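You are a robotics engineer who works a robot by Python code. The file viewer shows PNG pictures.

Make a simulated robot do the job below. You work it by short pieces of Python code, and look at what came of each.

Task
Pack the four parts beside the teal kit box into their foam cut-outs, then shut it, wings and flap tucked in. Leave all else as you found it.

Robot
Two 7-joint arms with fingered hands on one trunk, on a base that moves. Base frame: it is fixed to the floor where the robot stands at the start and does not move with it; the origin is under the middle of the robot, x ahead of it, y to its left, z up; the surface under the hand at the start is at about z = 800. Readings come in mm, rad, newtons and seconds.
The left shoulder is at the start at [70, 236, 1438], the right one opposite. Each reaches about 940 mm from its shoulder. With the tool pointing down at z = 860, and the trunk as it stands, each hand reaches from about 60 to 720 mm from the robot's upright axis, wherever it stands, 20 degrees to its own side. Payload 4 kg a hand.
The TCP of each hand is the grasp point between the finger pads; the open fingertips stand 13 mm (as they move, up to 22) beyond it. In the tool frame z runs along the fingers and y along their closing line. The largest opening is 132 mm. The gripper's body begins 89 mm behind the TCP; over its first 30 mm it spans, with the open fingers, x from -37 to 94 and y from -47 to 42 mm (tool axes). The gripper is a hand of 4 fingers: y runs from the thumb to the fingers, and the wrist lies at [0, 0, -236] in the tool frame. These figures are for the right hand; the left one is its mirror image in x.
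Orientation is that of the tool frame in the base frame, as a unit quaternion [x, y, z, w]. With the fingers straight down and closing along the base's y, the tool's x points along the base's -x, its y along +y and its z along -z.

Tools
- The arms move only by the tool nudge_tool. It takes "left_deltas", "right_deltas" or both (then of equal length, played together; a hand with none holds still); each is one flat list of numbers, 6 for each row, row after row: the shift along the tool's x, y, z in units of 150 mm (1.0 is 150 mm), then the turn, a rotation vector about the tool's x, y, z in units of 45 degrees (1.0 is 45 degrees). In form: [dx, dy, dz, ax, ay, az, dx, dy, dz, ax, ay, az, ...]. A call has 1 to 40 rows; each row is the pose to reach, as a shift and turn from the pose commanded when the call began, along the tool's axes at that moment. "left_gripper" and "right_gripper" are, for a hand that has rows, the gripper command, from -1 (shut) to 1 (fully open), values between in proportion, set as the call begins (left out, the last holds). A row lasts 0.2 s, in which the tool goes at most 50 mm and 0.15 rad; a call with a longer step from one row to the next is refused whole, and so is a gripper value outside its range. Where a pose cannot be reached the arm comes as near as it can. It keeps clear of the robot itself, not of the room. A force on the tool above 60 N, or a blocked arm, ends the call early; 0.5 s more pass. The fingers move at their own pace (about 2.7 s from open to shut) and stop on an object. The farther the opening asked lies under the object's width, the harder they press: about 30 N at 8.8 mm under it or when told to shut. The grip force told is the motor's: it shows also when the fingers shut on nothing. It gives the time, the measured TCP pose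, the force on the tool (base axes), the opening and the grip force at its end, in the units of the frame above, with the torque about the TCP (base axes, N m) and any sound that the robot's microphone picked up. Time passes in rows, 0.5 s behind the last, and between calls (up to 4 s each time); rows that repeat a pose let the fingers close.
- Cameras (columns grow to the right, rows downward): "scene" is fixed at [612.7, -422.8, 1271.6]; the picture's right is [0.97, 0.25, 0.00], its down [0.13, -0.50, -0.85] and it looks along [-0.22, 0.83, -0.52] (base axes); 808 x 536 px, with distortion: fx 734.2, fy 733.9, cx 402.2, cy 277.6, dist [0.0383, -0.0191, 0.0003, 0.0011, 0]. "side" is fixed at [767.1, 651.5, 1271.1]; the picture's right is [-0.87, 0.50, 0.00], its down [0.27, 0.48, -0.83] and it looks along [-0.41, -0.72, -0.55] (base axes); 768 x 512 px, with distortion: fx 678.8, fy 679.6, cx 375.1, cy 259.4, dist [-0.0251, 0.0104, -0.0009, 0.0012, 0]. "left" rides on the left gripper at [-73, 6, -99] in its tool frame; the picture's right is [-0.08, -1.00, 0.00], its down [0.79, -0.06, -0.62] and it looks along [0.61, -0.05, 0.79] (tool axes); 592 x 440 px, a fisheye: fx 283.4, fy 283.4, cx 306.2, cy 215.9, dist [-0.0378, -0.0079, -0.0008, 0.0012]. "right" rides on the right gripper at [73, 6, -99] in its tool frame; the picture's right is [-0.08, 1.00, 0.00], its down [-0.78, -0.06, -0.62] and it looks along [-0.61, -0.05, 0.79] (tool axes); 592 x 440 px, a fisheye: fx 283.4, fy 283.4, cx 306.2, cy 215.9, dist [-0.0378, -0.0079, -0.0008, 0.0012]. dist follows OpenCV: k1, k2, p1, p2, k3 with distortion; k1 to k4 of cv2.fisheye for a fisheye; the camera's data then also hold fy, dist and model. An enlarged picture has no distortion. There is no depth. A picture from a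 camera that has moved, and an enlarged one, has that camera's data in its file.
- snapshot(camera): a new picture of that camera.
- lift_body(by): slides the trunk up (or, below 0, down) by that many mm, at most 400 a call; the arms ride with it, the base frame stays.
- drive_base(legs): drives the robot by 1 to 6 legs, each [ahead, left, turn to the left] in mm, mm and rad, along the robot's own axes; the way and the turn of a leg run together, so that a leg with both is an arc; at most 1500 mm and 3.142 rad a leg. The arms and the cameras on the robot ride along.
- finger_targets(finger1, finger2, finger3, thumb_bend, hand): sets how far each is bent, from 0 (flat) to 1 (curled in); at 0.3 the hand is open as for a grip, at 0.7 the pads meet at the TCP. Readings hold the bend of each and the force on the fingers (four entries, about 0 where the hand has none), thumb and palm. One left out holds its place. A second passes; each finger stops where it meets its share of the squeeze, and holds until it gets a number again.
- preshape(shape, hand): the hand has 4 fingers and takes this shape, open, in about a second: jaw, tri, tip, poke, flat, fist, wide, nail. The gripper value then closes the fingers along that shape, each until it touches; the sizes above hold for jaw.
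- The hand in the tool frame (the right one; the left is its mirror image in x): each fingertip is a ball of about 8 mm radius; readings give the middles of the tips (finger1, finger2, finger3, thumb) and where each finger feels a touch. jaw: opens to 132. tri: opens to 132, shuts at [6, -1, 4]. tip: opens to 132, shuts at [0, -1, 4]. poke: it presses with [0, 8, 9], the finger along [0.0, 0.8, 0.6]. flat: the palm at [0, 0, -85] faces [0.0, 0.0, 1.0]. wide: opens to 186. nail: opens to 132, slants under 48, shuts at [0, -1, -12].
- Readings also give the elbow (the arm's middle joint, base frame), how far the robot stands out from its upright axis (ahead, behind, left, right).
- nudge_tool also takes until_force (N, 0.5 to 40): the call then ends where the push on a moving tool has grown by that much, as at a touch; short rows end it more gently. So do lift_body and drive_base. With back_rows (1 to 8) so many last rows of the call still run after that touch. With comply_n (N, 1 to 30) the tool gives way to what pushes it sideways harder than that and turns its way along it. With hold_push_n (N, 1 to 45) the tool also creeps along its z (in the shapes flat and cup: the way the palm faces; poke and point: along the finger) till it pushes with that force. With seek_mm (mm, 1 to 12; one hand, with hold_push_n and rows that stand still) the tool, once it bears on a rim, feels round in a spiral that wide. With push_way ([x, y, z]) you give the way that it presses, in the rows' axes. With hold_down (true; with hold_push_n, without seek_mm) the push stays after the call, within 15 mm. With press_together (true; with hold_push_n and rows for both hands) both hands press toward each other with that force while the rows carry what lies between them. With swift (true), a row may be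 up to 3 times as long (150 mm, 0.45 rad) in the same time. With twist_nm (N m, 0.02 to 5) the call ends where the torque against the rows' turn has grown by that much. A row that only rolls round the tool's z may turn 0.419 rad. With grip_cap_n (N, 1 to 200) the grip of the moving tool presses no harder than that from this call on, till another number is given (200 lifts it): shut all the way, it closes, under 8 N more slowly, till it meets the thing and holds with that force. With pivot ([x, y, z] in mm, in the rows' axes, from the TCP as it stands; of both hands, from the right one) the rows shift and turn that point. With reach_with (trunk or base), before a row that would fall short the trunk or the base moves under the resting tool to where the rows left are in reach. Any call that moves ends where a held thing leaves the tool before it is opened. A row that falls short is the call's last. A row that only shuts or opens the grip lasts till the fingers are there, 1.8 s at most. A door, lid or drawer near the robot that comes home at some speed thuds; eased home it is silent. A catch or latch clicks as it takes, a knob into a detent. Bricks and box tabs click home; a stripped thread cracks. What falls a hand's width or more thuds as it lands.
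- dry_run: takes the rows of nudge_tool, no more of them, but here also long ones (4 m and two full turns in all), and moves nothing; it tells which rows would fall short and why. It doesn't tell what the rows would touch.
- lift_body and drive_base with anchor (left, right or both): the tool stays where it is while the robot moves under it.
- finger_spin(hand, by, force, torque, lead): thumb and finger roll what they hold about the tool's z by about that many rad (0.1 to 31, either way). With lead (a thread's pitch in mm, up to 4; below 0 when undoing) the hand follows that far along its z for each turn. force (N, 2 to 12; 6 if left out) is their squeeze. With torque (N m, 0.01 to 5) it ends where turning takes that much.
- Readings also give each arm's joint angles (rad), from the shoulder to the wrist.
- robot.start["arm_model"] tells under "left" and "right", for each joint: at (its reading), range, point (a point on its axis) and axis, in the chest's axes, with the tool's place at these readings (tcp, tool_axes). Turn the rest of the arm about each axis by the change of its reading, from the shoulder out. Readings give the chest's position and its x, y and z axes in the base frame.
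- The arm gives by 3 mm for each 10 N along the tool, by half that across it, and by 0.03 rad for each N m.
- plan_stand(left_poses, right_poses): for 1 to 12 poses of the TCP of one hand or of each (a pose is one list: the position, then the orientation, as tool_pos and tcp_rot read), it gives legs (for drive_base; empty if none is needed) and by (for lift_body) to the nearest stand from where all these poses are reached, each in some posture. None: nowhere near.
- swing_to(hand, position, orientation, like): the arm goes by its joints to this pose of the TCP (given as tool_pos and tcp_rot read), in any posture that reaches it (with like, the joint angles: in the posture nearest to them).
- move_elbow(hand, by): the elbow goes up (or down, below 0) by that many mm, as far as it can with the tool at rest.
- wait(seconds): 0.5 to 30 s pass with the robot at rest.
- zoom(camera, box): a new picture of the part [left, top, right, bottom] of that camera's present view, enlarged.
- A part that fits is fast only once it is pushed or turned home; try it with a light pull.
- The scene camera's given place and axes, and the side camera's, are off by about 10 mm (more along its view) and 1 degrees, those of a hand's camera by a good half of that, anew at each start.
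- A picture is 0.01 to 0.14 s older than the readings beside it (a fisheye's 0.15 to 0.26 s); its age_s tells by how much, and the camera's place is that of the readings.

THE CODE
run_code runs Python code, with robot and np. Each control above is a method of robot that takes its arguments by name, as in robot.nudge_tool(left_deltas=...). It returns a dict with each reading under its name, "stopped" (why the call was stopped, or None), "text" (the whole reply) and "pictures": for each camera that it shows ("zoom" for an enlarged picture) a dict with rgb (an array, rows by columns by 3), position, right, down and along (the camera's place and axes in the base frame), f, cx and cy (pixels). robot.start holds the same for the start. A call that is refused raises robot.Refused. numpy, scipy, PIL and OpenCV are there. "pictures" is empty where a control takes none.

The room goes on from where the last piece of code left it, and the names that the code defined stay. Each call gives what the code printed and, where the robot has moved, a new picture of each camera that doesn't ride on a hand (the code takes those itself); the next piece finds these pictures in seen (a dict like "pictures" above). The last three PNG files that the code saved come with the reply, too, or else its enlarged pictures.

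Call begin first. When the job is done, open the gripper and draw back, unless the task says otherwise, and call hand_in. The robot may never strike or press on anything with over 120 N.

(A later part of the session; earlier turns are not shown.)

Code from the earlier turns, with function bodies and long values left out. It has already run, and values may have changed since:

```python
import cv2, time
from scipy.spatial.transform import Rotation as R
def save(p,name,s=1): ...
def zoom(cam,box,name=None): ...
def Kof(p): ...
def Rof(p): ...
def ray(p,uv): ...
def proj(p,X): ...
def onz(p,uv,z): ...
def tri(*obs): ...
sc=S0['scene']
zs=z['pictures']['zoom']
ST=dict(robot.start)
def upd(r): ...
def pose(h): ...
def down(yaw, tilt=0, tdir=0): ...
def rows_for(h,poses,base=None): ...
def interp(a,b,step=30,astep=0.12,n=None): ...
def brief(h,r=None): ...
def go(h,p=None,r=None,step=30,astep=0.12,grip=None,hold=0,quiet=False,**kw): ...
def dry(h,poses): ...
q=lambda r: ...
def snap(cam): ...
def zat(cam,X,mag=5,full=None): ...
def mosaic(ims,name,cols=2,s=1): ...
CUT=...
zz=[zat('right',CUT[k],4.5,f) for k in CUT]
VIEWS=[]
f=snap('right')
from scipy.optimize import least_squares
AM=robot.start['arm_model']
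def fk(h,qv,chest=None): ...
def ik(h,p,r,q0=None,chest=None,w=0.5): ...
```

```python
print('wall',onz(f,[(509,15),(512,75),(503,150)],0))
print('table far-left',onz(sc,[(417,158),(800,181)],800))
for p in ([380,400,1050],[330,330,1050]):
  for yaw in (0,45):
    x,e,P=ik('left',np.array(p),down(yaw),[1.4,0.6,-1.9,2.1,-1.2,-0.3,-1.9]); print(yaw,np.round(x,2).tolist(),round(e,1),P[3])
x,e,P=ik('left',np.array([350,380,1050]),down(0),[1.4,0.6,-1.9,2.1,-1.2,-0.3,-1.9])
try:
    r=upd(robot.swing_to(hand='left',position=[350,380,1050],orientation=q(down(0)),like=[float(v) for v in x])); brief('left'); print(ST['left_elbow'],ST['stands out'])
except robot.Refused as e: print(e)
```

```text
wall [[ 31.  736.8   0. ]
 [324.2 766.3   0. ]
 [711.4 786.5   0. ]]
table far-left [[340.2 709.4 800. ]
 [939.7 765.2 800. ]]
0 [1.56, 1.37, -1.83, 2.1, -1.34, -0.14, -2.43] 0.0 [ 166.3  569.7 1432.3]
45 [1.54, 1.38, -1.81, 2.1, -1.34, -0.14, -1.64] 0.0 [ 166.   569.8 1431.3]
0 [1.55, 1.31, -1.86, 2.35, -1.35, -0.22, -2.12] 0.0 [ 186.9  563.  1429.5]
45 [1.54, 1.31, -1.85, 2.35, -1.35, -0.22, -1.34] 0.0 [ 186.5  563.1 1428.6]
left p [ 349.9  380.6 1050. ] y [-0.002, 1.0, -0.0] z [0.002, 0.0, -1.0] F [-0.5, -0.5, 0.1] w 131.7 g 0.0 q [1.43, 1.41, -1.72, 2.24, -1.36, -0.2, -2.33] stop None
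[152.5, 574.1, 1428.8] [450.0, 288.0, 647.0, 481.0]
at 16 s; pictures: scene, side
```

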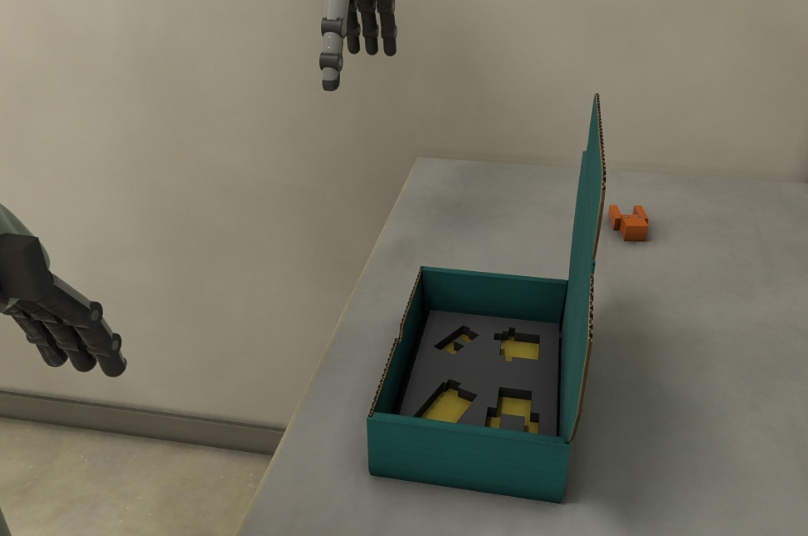

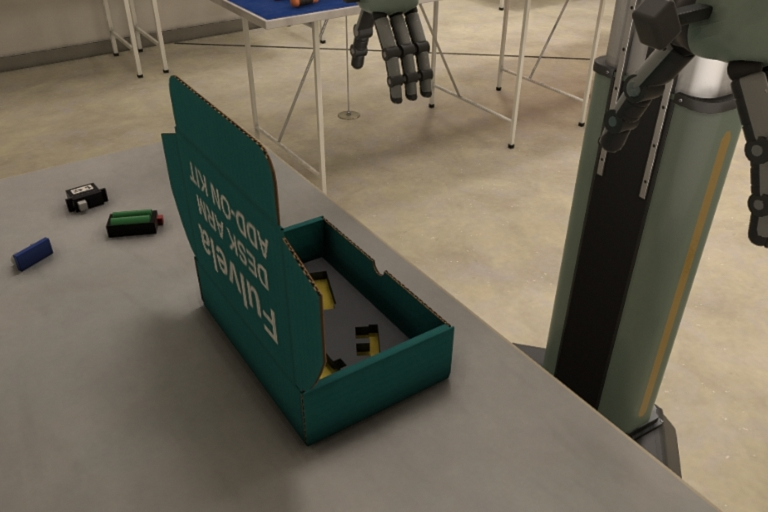

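```python
r=upd(robot.drive_base(legs=[[130,40,0]])); print(r['stopped'],ST['robot x, y, heading'],ST['stands out'])
go('right',(440,-60,1000),down(0))
def view(h,targets,mag=4.5):
    upd(robot.wait(seconds=0.5))
    f=snap(h); v=dict(h=h,full=f,z={k:zat(h,X,mag,f) for k,X in targets.items()}); VIEWS.append(v); return v
go('right',(480,60,980),down(45))
go('right',(500,100,950),down(90)); v=view('right',CUT); print(ST['right_elbow'])
mosaic(list(v['z'].values()),'m.png'); save(v['full'],'r.png',1.5)
```

```text
None [130.8, 40.2, 0.003] [453.0, 288.0, 648.0, 480.0]
right p [438.8 -60.8 999.7] y [0.0, 1.0, 0.0] z [0.002, 0.0, -1.0] F [0.3, -0.7, 0.2] w 131.9 g 0.1 q [1.49, 0.43, -2.01, 2.28, -1.24, -0.36, 1.8] stop None
right p [480.6  59.3 980. ] y [-0.707, 0.707, 0.004] z [-0.003, 0.003, -1.0] F [1.2, -0.1, 0.3] w 131.9 g 0.0 q [1.5, 0.08, -2.01, 1.91, -1.17, -0.21, 1.02] stop None
right p [500.6 100.3 950. ] y [-1.0, 0.003, -0.001] z [0.001, 0.001, -1.0] F [0.2, 0.1, 0.1] w 131.9 g 0.1 q [1.51, -0.08, -2.11, 1.71, -1.04, -0.13, 0.2] stop None
[541.1, -141.1, 1405.6]
at 24 s; pictures: scene, side, m.png, r.png
```

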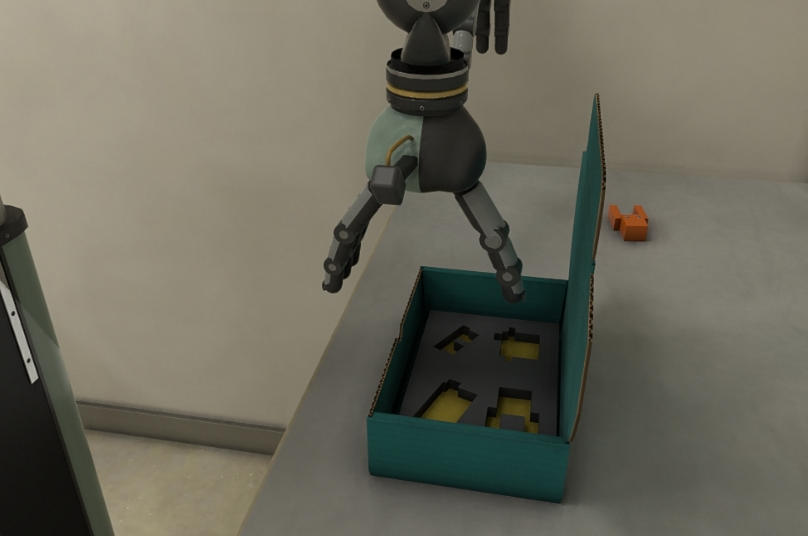

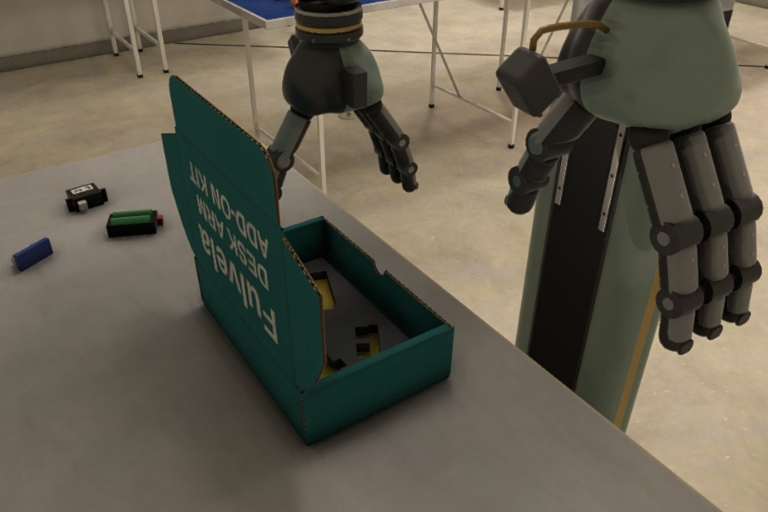

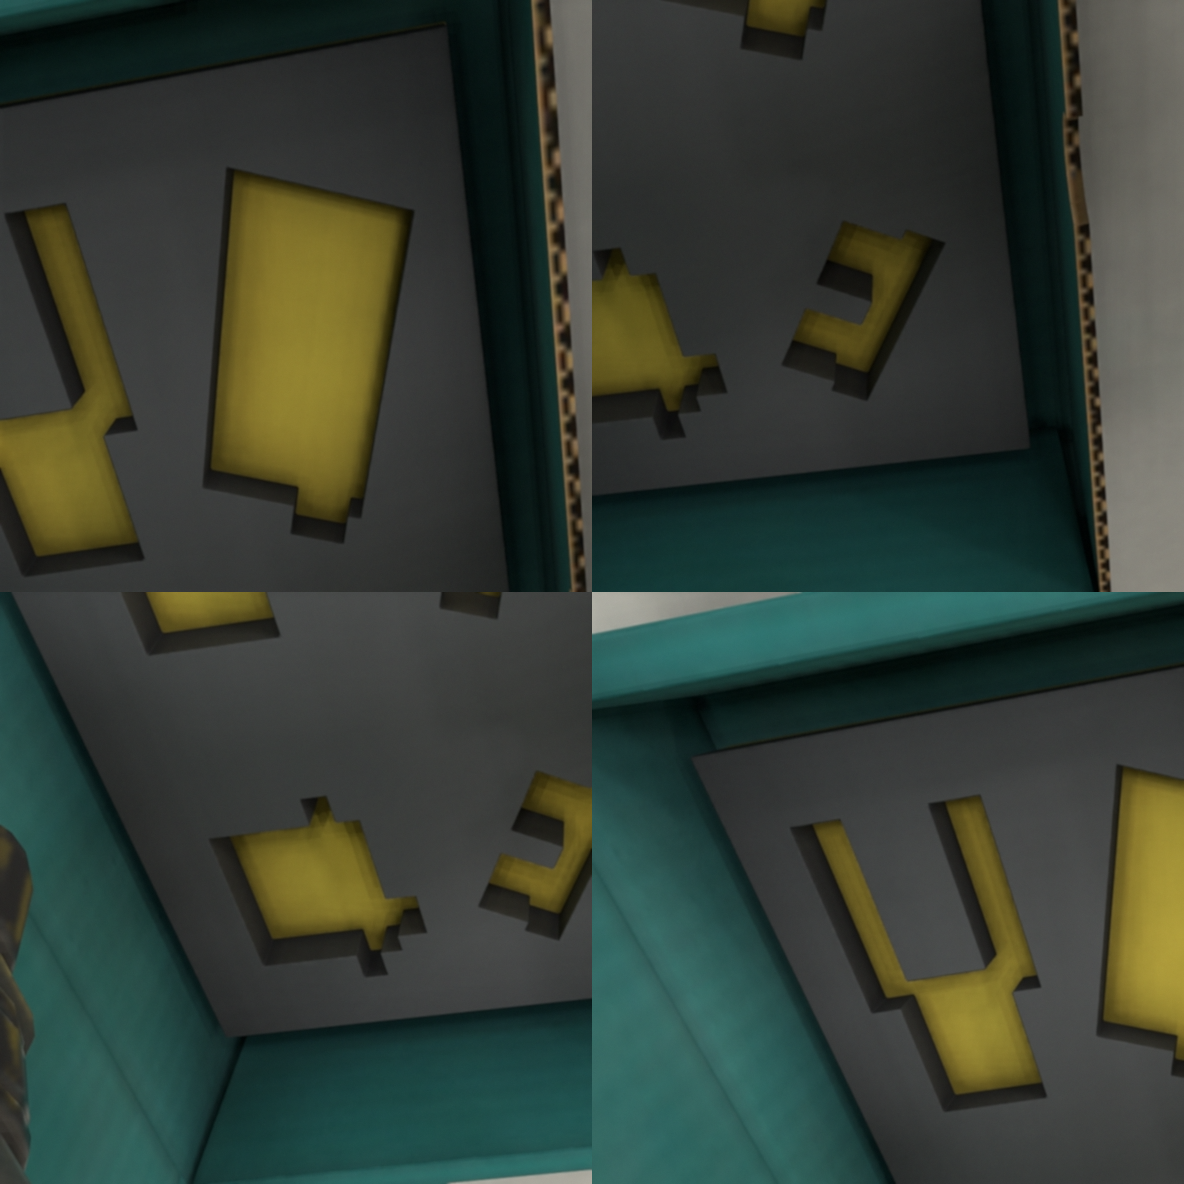

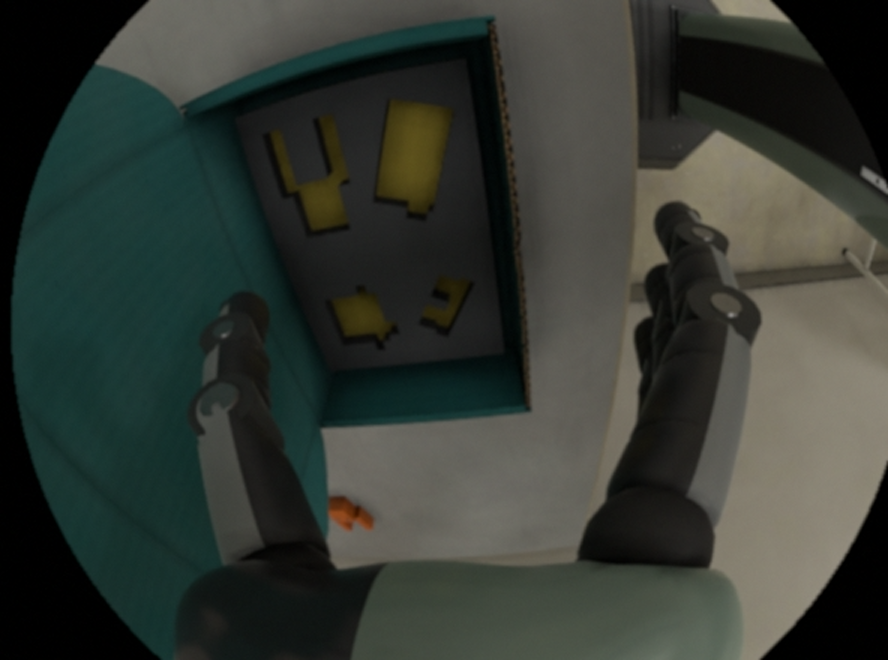

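```python
go('right',(470,130,950),down(135)); 
go('right',(480,135,935),down(180,15,0)); v1=view('right',CUT,4)
go('right',(480,135,990),down(135)); v2=view('right',CUT,5)
go('right',(490,135,930),down(45,20,-45)); v3=view('right',CUT,4)
go('right',(480,135,950),down(0),quiet=True)
go('right',(495,140,940),down(-70)); v4=view('right',CUT,4)
mosaic(list(v1['z'].values()),'m.png'); mosaic(list(v4['z'].values()),'m2.png'); mosaic([v1['full'],v2['full'],v3['full'],v4['full']],'r.png')
```

```text
right p [469.3 129.7 949.2] y [-0.703, -0.711, -0.002] z [0.006, -0.002, -1.0] F [-0.2, -0.6, 0.2] w 131.9 g 0.0 q [1.48, -0.18, -2.1, 1.69, -1.08, -0.16, -0.5] stop None
right p [480.7 136.  934.4] y [0.0, -1.0, -0.002] z [0.258, 0.002, -0.966] F [0.0, 0.0, 0.0] w 131.9 g 0.0 q [1.4, -0.24, -2.11, 1.72, -1.21, -0.48, -1.15] stop None
right p [480.1 133.8 990.9] y [-0.709, -0.705, 0.002] z [-0.001, -0.002, -1.0] F [0.2, 0.0, 0.1] w 131.9 g 0.1 q [1.46, -0.11, -1.92, 1.72, -1.25, -0.16, -0.53] stop None
right p [489.5 134.9 931.2] y [-0.684, 0.646, -0.339] z [0.243, -0.236, -0.941] F [0.8, -0.1, -0.7] w 131.9 g 0.0 q [1.33, -0.41, -2.1, 1.42, -1.43, -0.32, 1.12] stop None
right p [495.5 140.4 940.4] y [0.941, 0.339, -0.006] z [-0.006, -0.001, -1.0] F [-0.2, 0.9, -1.0] w 131.9 g 0.0 q [1.27, -0.1, -1.86, 1.53, -1.3, -0.29, 2.86] stop None
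at 40 s; pictures: scene, side, m.png, m2.png, r.png
```

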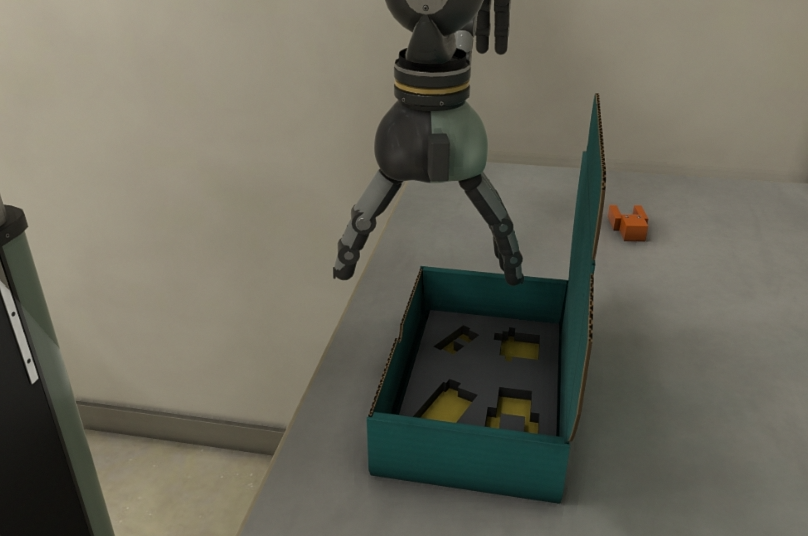

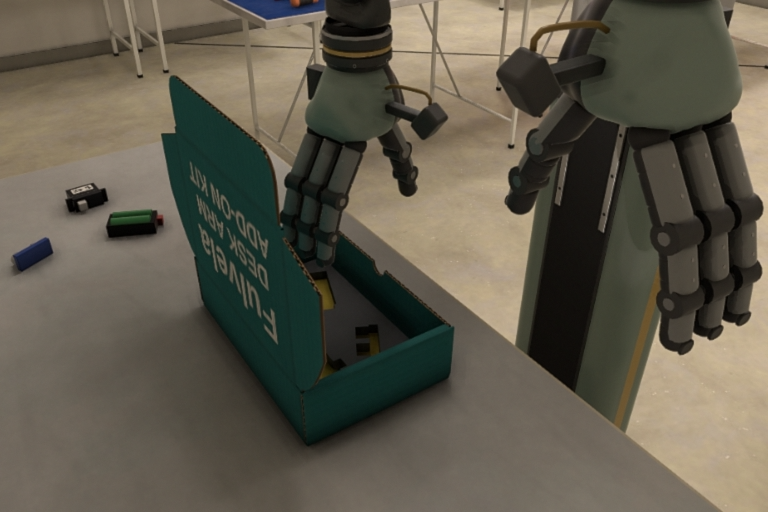

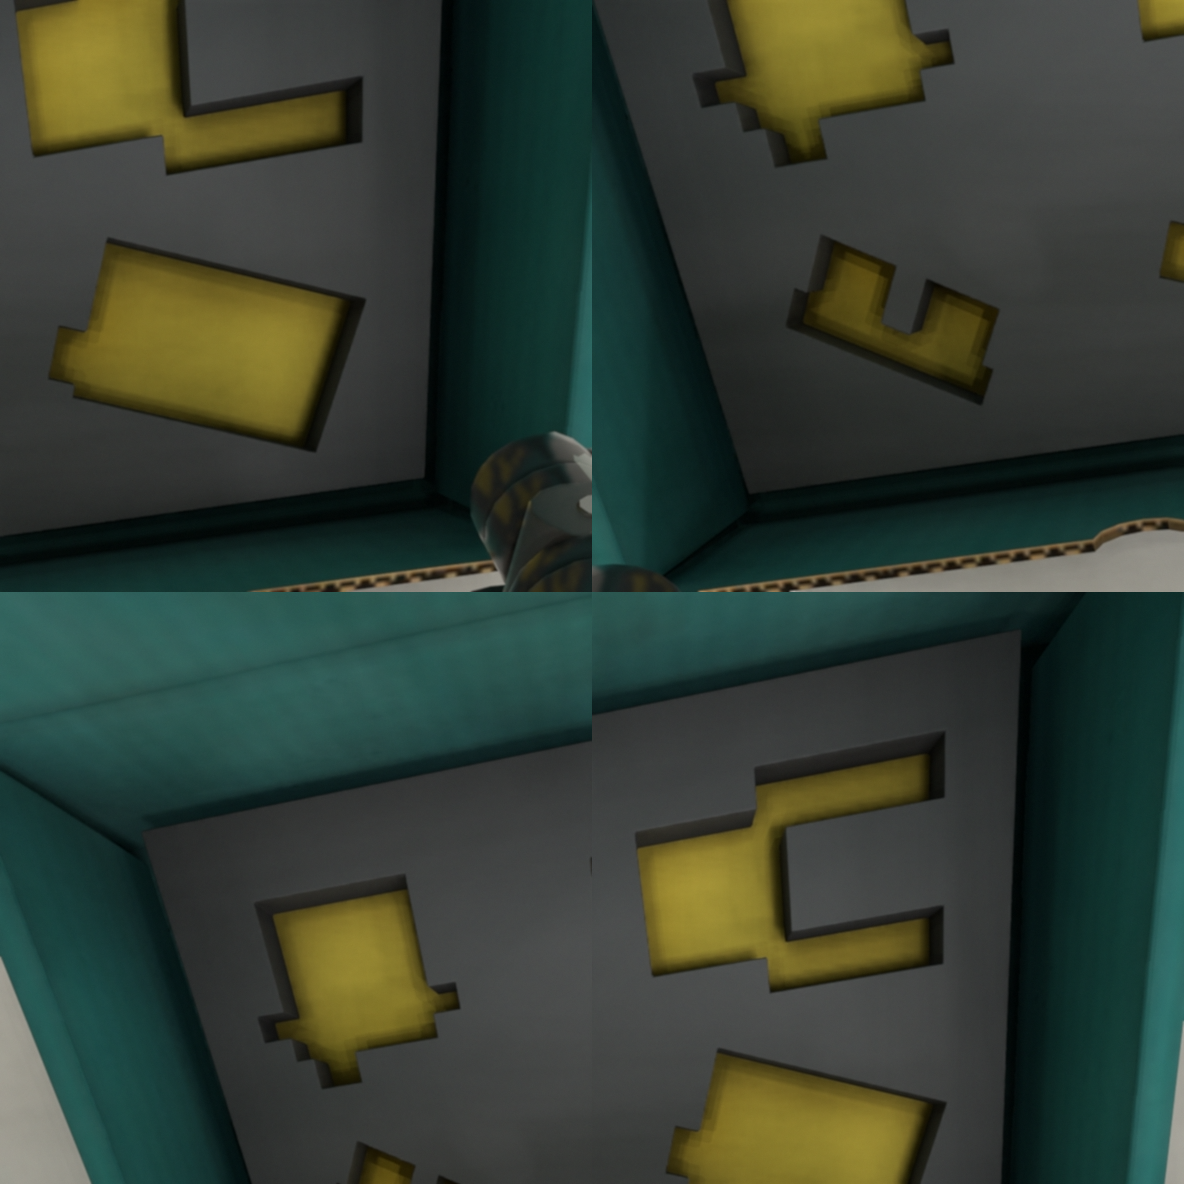

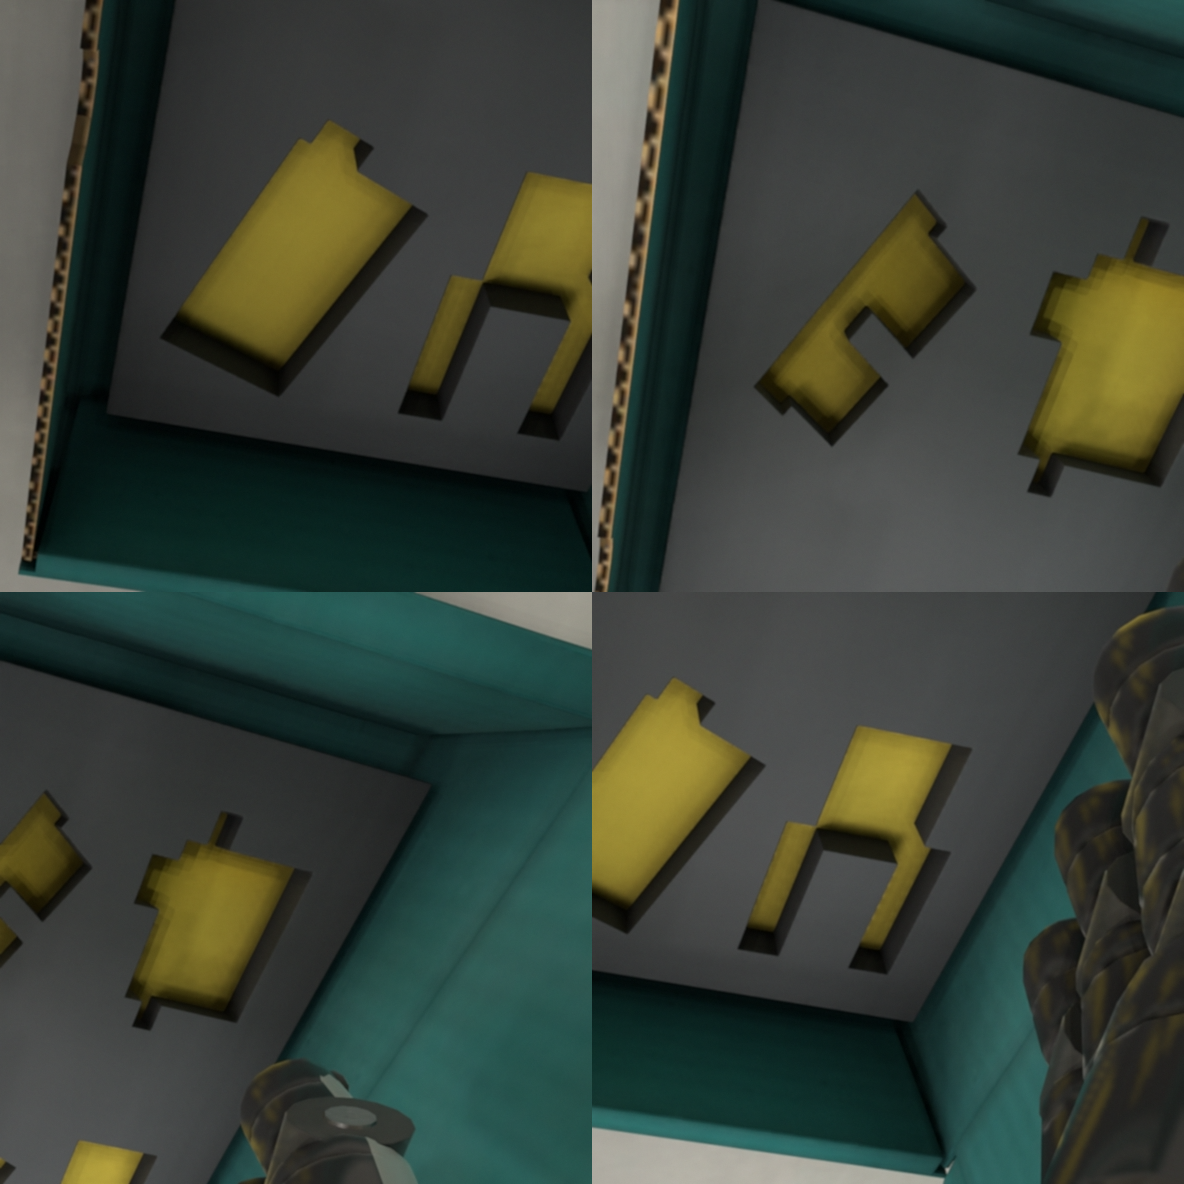

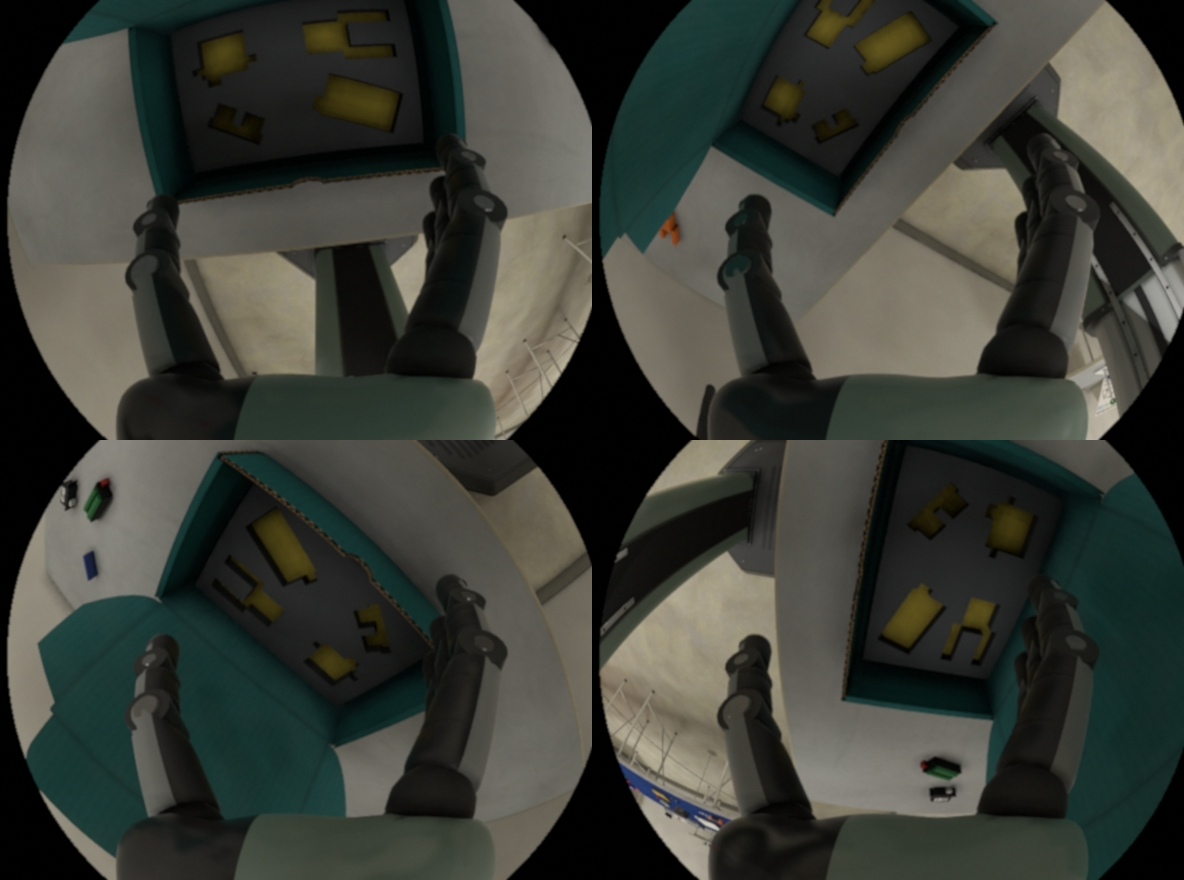

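```python
go('right',(470,60,980),down(0),quiet=True)
go('right',(500,-200,1000),down(0))
go('left',(470,250,1000),down(0),quiet=True)
go('left',(480,135,935),down(0,15,0)); w1=view('left',CUT,4); print(ST['left_elbow'])
go('left',(495,150,950),down(90)); w2=view('left',CUT,4.5)
go('left',(490,135,945),down(180)); w3=view('left',CUT,4.5)
go('left',(495,130,945),down(240)); w4=view('left',CUT,4.5)
go('left',(490,135,950),down(180),quiet=True)
go('left',(490,135,930),down(135,20,45)); w5=view('left',CUT,4)
go('left',(480,135,990),down(45)); w6=view('left',CUT,5)
mosaic([w['full'] for w in (w1,w2,w3,w4,w5,w6)],'r.png')
```

```text
right p [ 500.1 -201.1 1000. ] y [-0.002, 1.0, -0.004] z [-0.002, -0.004, -1.0] F [0.1, -0.2, -0.1] w 131.9 g 0.1 q [1.67, 0.87, -2.18, 2.22, -1.09, -0.26, 1.26] stop None
left p [479.7 133.7 935.6] y [0.004, 1.0, -0.001] z [0.254, -0.002, -0.967] F [0.4, -0.7, -0.6] w 131.7 g 0.1 q [1.28, 0.4, -2.02, 2.14, -1.27, -0.78, -1.4] stop None
[512.2, 384.9, 1331.1]
left p [497.4 150.3 950.2] y [-1.0, -0.0, -0.004] z [0.004, -0.001, -1.0] F [0.5, 0.2, 0.2] w 131.7 g 0.0 q [1.35, 0.5, -1.94, 2.02, -1.22, -0.39, -0.08] stop None
left p [488.5 134.7 945.6] y [-0.004, -1.0, -0.004] z [-0.006, 0.004, -1.0] F [-0.6, -0.1, 0.1] w 131.7 g 0.1 q [1.31, 0.45, -1.91, 2.01, -1.26, -0.39, 1.53] stop None
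left p [495.  129.3 946.2] y [0.868, -0.496, 0.007] z [0.006, -0.003, -1.0] F [0.7, 0.2, -0.3] w 131.7 g 0.1 q [1.31, 0.44, -1.91, 2.0, -1.25, -0.4, 2.57] stop None
left p [489.8 136.  929. ] y [-0.661, -0.667, -0.344] z [0.241, 0.245, -0.939] F [0.1, 0.2, -0.3] w 131.7 g 0.0 q [1.46, -0.0, -2.26, 1.97, -1.31, -0.48, 1.26] stop None
left p [479.7 133.5 989.5] y [-0.703, 0.711, -0.002] z [0.001, -0.002, -1.0] F [-0.3, -0.3, 0.8] w 131.7 g 0.0 q [1.69, 0.33, -2.21, 2.17, -1.0, -0.23, -0.62] stop None
at 69 s; pictures: scene, side, r.png
```

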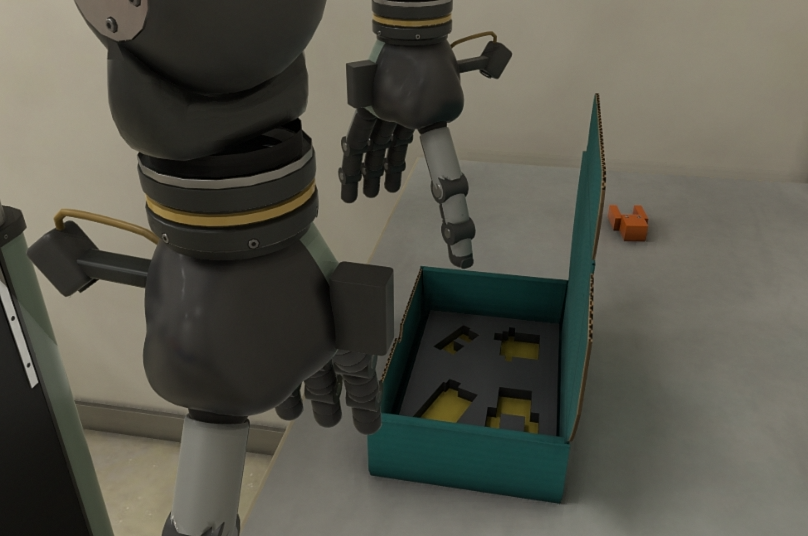

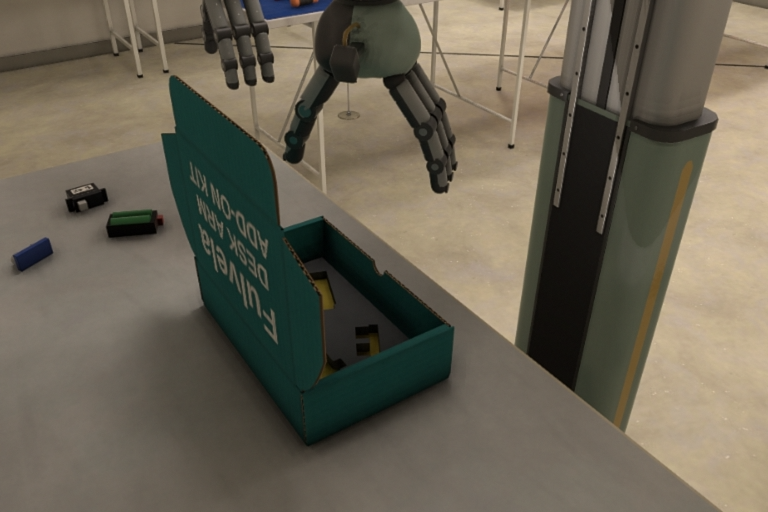

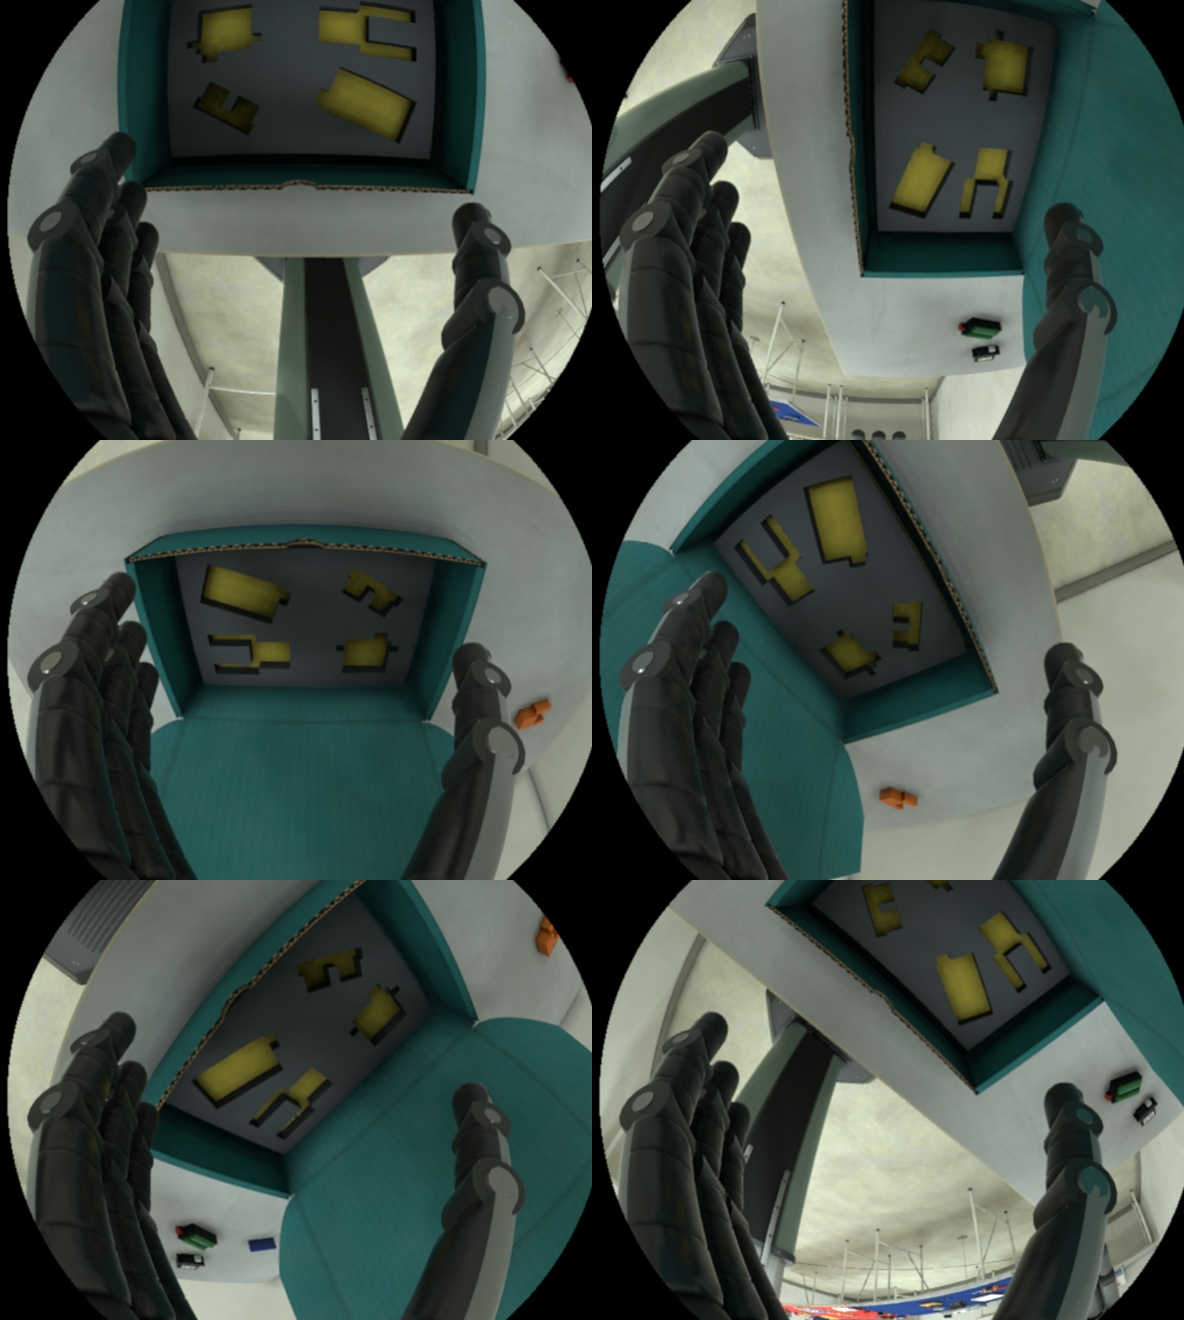

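```python
from scipy.ndimage import map_coordinates, gaussian_filter
px={'batt':np.array([(107,238),(366,298),(316,451),(74,397),(76,384),(48,378),(59,325),(87,331)],float),
'sens':np.array([(822,235),(896,266),(883,320),(914,333),(928,279),(999,308),(982,366),(992,369),(982,404),(786,327),(795,288),(808,293)],float)-[592,0],
'servo':np.array([(254,903),(406,874),(429,987),(456,982),(460,1008),(433,1013),(438,1037),(357,1051),(362,1082),(322,1089),(314,1058),(297,1061),(291,1038),(265,1043),(258,1017),(285,1012)],float)-[0,592],
'claw':np.array([(635,832),(755,810),(754,768),(945,731),(945,797),(786,827),(792,931),(943,905),(943,963),(770,992),(767,958),(653,976)],float)-592}
Bobs=[(VIEWS[0],[(472,401),(196,353),(196,205),(496,262)]),(VIEWS[1],[(203,487),(227,167),(414,210),(362,517)]),(v4,[(428,214),(279,396),(160,337),(300,140)]),(v1,px['batt'][:4])]
for i in range(4): print(tri(*[(v['z']['batt'],u[i]) for v,u in Bobs]))
HE={'left':np.zeros(6),'right':np.zeros(6)}
def corr(p,he,dv=None,tcp=None):
    Rm=Rof(p).T; U,_,Vt=np.linalg.svd(Rm); Rm=U@Vt
    pos=np.array(p['position'],float)+Rm@he[:3]; Rm=Rm@R.from_rotvec(he[3:6]).as_matrix()
    if dv is not None:
        D=R.from_rotvec(dv[3:]).as_matrix(); pos=tcp+D@(pos-tcp)+dv[:3]; Rm=D@Rm
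    o=dict(p); o.update(position=pos,right=Rm[:,0],down=Rm[:,1],along=Rm[:,2]); return o
def F(x):
    he=x[:6]; P=np.c_[x[7:].reshape(4,2),np.full(4,x[6])]
    return np.r_[np.concatenate([(proj(corr(v['z']['batt'],he),P)-u).ravel() for v,u in Bobs]),he[:3]/4,he[3:]/0.01]
x0=np.r_[np.zeros(6),820,onz(v1['z']['batt'],px['batt'][:4],820)[:,:2].ravel()]
s=least_squares(F,x0,x_scale=np.r_[1,1,1,.01,.01,.01,np.ones(9)]); print(s.x[:3],np.degrees(s.x[3:6]),s.x[6:],s.fun)
HE['right']=s.x[:6].copy(); zf=s.x[6]
POLY={k:onz(corr(v1['z'][k],HE['right']),px[k],zf)[:,:2] for k in px}
def draw(p,polys,col=(255,0,0),im=None,closed=True):
    im=np.ascontiguousarray(p['rgb'].copy()) if im is None else im
    for P in polys:
        u=np.atleast_2d(proj(p,P)); cv2.polylines(im,[np.round(np.clip(u,-5000,5000)*16).astype(np.int32)],closed,col,1,cv2.LINE_AA,4)
    return im
p3=lambda P,z:np.c_[P,np.full(len(P),z)]
mosaic([draw(corr(v['z']['servo'],HE[v['h']]),[p3(P,zf) for P in POLY.values()]) for v in VIEWS],'m.png',4,0.6)
```

```text
(array([548.4, 112. , 821.4]), [1.6, 3.4, 2.4, 2.1])
(array([531.3,  52.4, 821.1]), [1.8, 3.4, 2.3, 1.7])
(array([497.6,  62.3, 821.4]), [1.8, 3.4, 2.3, 1.6])
(array([514.8, 121.6, 822. ]), [1.6, 3.2, 2.2, 2.0])
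[-0.1 -4.9  0.6] [-1.1  1.3 -2.6] [821.8 548.9 114.9 534.9  54.9 501.1  62.9 515.1 122.7] [-1.2  0.   0.   0.1 -1.   1.  -1.9  1.1  2.7 -0.2  0.4 -0.7  1.1 -0.6  1.  -0.6  1.8  1.2  0.9  0.1  0.9 -0.1  0.5 -0.7 -1.2 -0.8 -0.8  0.1 -1.7  0.1 -1.9
  0.1 -0.  -1.2  0.1 -1.9  2.3 -4.5]
at 69 s; pictures: m.png
```

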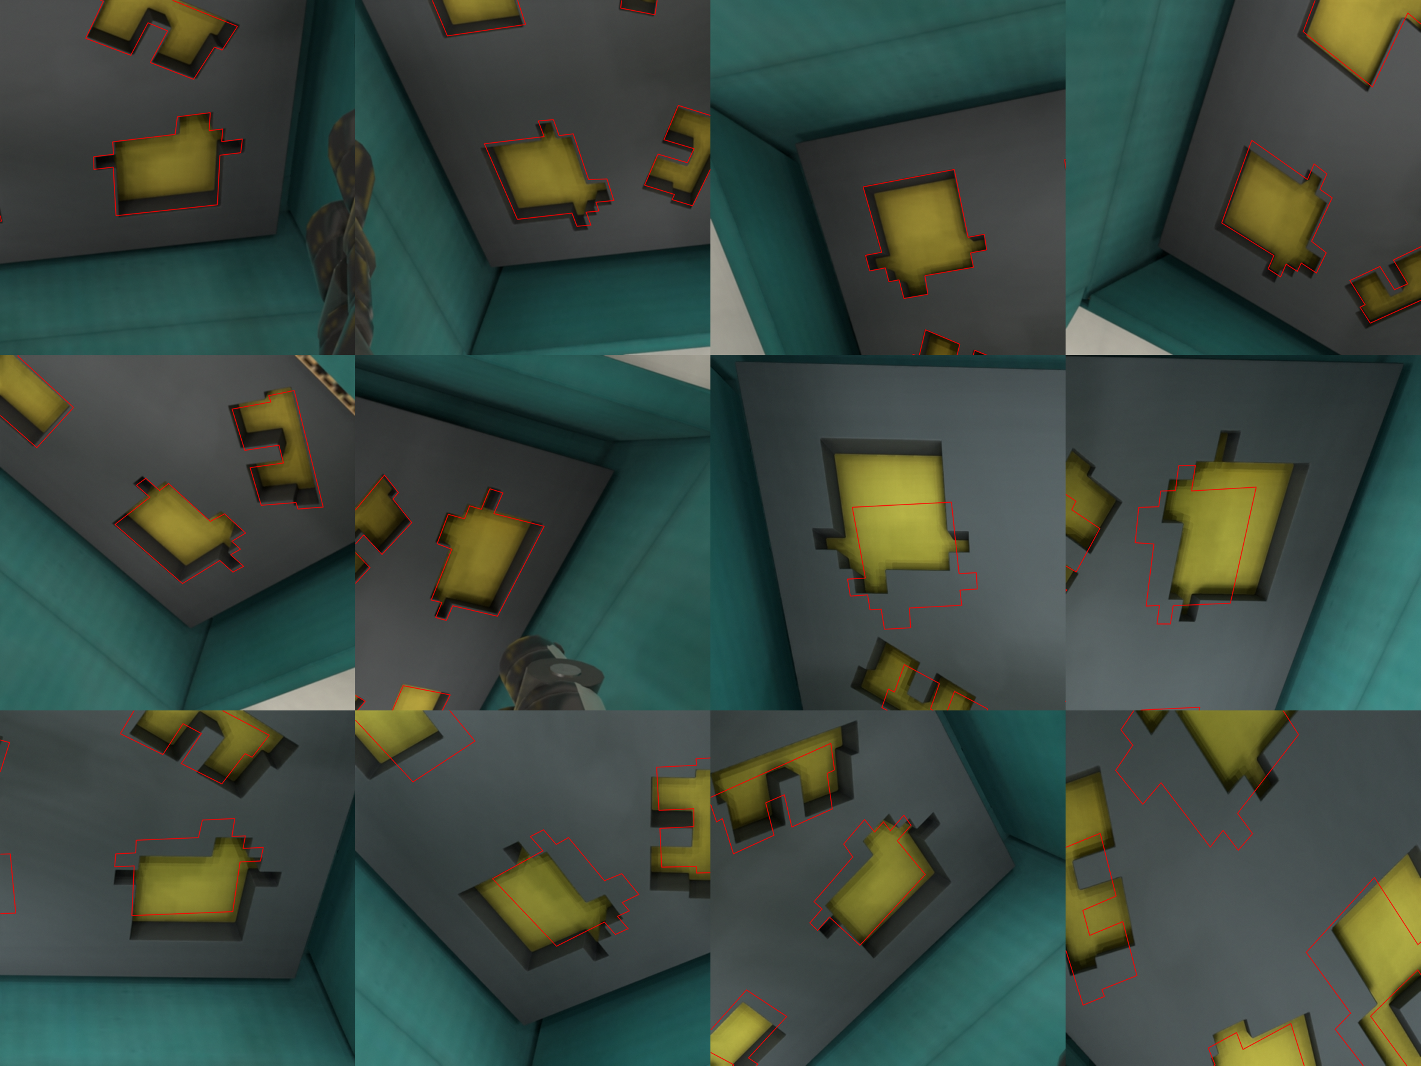

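```python
Lobs=[(w1,np.array([(820,438),(942,441),(950,570)])/0.6-[1184,592]),(w2,np.array([(1308,463),(1266,600),(1170,599)])/0.6-[1776,592]),(w3,np.array([(243,939),(130,939),(138,856)])/0.6-[0,1184]),(w5,np.array([(950,881),(873,956),(826,906)])/0.6-[1184,1184])]
P=p3(POLY['servo'][[0,1,6]],zf)
s=least_squares(lambda he:np.r_[np.concatenate([(proj(corr(v['z']['servo'],he),P)-u).ravel() for v,u in Lobs]),he[:3]/6,he[3:]/0.03],np.zeros(6),x_scale=[1,1,1,.01,.01,.01])
print(s.x[:3],np.degrees(s.x[3:]),s.fun); HE['left']=s.x.copy()
def area(P): return 0.5*np.sum(P[:,0]*np.roll(P[:,1],-1)-P[:,1]*np.roll(P[:,0],-1))
keys=list(POLY); idx={};n=0
for k in keys: idx[k]=np.arange(n,n+len(POLY[k])); n+=len(POLY[k])
V=np.vstack([POLY[k] for k in keys])
EA=np.concatenate([idx[k] for k in keys]); EB=np.concatenate([np.roll(idx[k],-1) for k in keys]); ES=np.concatenate([np.full(len(idx[k]),np.sign(area(POLY[k]))) for k in keys])
def samples(V,sp=2.5):
    ia=[];ib=[];t=[];sg=[]
    for a,b,s_ in zip(EA,EB,ES):
        L=np.linalg.norm(V[a]-V[b]); m=max(1,int((L-2)/sp))
        tt=(np.linspace(1.2,L-1.2,m) if m>1 else np.array([L/2]))/L
        ia+=[a]*m;ib+=[b]*m;t+=list(tt);sg+=[s_]*m
    return np.array(ia),np.array(ib),np.array(t),np.array(sg)
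def blue(z):
    if 'B' not in z: z['B']=gaussian_filter(np.log(z['rgb'][...,2].astype(float)+10),1.0)
    return z['B']
def findedges(c,B,X,Tn,On,rng):
    u=proj(c,X); ut=proj(c,X+Tn)-u; uo=proj(c,X+On)-u
    nrm=np.c_[ut[:,1],-ut[:,0]]; nrm/=np.linalg.norm(nrm,axis=1,keepdims=True); nrm*=np.sign((nrm*uo).sum(1))[:,None]
    H,W=B.shape; ok=(u[:,0]>15)&(u[:,0]<W-15)&(u[:,1]>15)&(u[:,1]<H-15)
    ss=np.arange(-rng,rng+.01,0.25); pts=u[:,None,:]+ss[None,:,None]*nrm[:,None,:]
    pr=map_coordinates(B,[pts[...,1],pts[...,0]],order=1,mode='nearest'); g=np.zeros_like(pr); g[:,4:-4]=pr[:,8:]-pr[:,:-8]
    j=g.argmax(1); gm=g.max(1); ok&=(gm>0.04)&(j>4)&(j<len(ss)-5)
    return ok,u+ss[j][:,None]*nrm,nrm
DV=np.zeros((len(VIEWS),6))
from scipy.sparse import lil_matrix
def bundle(rng):
    global V,zf,DV
    ia,ib,t,sg=samples(V); X=p3(V[ia]*(1-t[:,None])+V[ib]*t[:,None],zf); d=V[ib]-V[ia]; d/=np.linalg.norm(d,axis=1,keepdims=True)
    Tn=p3(d,0)*.5; On=p3(np.c_[d[:,1],-d[:,0]]*sg[:,None],0)*.5
    obs=[]
    for i,v in enumerate(VIEWS):
        for k,z in v['z'].items():
            ok,u,nr=findedges(corr(z,HE[v['h']],DV[i],v['full']['tcp'][0]),blue(z),X,Tn,On,rng)
            if ok.sum()>5: obs.append((i,{a:b for a,b in z.items() if a not in('rgb','B')},ok,u[ok],nr[ok]))
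    nv=len(VIEWS); V0=V.copy()
    def F(x):
        he={'left':x[:6],'right':x[6:12]}; dv=x[13:13+6*nv].reshape(-1,6); W=x[13+6*nv:].reshape(-1,2)
        X=p3(W[ia]*(1-t[:,None])+W[ib]*t[:,None],x[12]); out=[]
        for i,z,ok,u,nr in obs:
            v=VIEWS[i]; e=((proj(corr(z,he[v['h']],dv[i],v['full']['tcp'][0]),X[ok])-u)*nr).sum(1)
            out.append(np.sign(e)*np.sqrt(np.log1p(e**2/1.0))*0.4)
        return np.concatenate(out+[(dv/[.4,.4,.4,.002,.002,.002]).ravel(),(W-V0).ravel()/3,x[:3]/8,x[6:9]/8])
    x0=np.r_[HE['left'],HE['right'],zf,DV.ravel(),V.ravel()]
    xs=np.r_[np.tile([1,1,1,.005,.005,.005],2),1,np.tile([1,1,1,.005,.005,.005],nv),np.ones(V.size)]
    s=least_squares(F,x0,x_scale=xs,max_nfev=8); x=s.x
    HE['left']=x[:6];HE['right']=x[6:12];zf=x[12];DV=x[13:13+6*nv].reshape(-1,6);V=x[13+6*nv:].reshape(-1,2)
    print('n',len(s.fun),'med',round(float(np.median(np.abs(s.fun))/0.4),2),'zf',round(zf,2),[(HE[h][:3].round(1).tolist(),np.degrees(HE[h][3:]).round(2).tolist()) for h in HE])
t0=time.time()
for rng in(12,6,4): bundle(rng)
print(time.time()-t0); print(np.c_[DV[:,:3],DV[:,3:]*1000])
POLY={k:V[idx[k]] for k in keys}
mosaic([draw(corr(v['z']['servo'],HE[v['h']]),[p3(P,zf) for P in POLY.values()]) for v in VIEWS],'m.png',4,0.6)
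```

```text
[ -6.1 -10.8  29.1] [-0.8  2.2 -1.8] [-0.5  3.1  1.4  1.5  3.2  1.9  4.  -1.2  2.5 -2.4  3.8 -3.2 -5.5  0.1 -1.4  1.9  2.   5.4 -4.2 -4.  -3.6 -2.2 -3.  -2.5 -1.  -1.8  4.8 -0.5  1.3 -1. ]
n 5115 med 0.32 zf 825.51 [([0.2, -4.9, 25.6], [0.14, 0.76, -1.68]), ([0.8, 0.4, -4.3], [-0.46, 0.86, -1.24])]
n 5719 med 0.28 zf 825.06 [([0.9, -4.5, 24.0], [0.14, 0.49, -1.36]), ([1.3, 0.9, -6.1], [-0.45, 0.59, -0.85])]
n 6025 med 0.26 zf 824.49 [([1.3, -4.4, 23.0], [0.11, 0.33, -1.15]), ([1.8, 1.1, -7.2], [-0.43, 0.42, -0.65])]
48.65391659736633
[[ 0.  -0.4 -0.2 -1.1  1.3  0.3]
 [-1.2 -0.   0.1 -1.6  2.7  2.4]
 [-0.1  0.7 -0.1  2.2 -0.   0.7]
 [-0.9  0.5 -0.6  0.1  3.6 -0.2]
 [-0.7 -0.2  0.2  0.6 -1.2 -0.6]
 [-0.8  0.3  0.4  0.2  1.5 -1.6]
 [ 0.2  0.3 -0.2  1.4  0.2 -0.5]
 [ 0.1  0.9  0.   1.2 -0.6  1.6]
 [ 1.2 -0.4  0.8 -2.1 -4.4  0.7]
 [ 0.1 -0.8  0.2 -1.3  1.2 -0.4]
 [ 0.8 -0.3 -0.2  0.8  1.1 -0.7]
 [ 0.7 -0.4 -0.5 -1.3 -2.4  0.1]]
at 69 s; pictures: m.png
```

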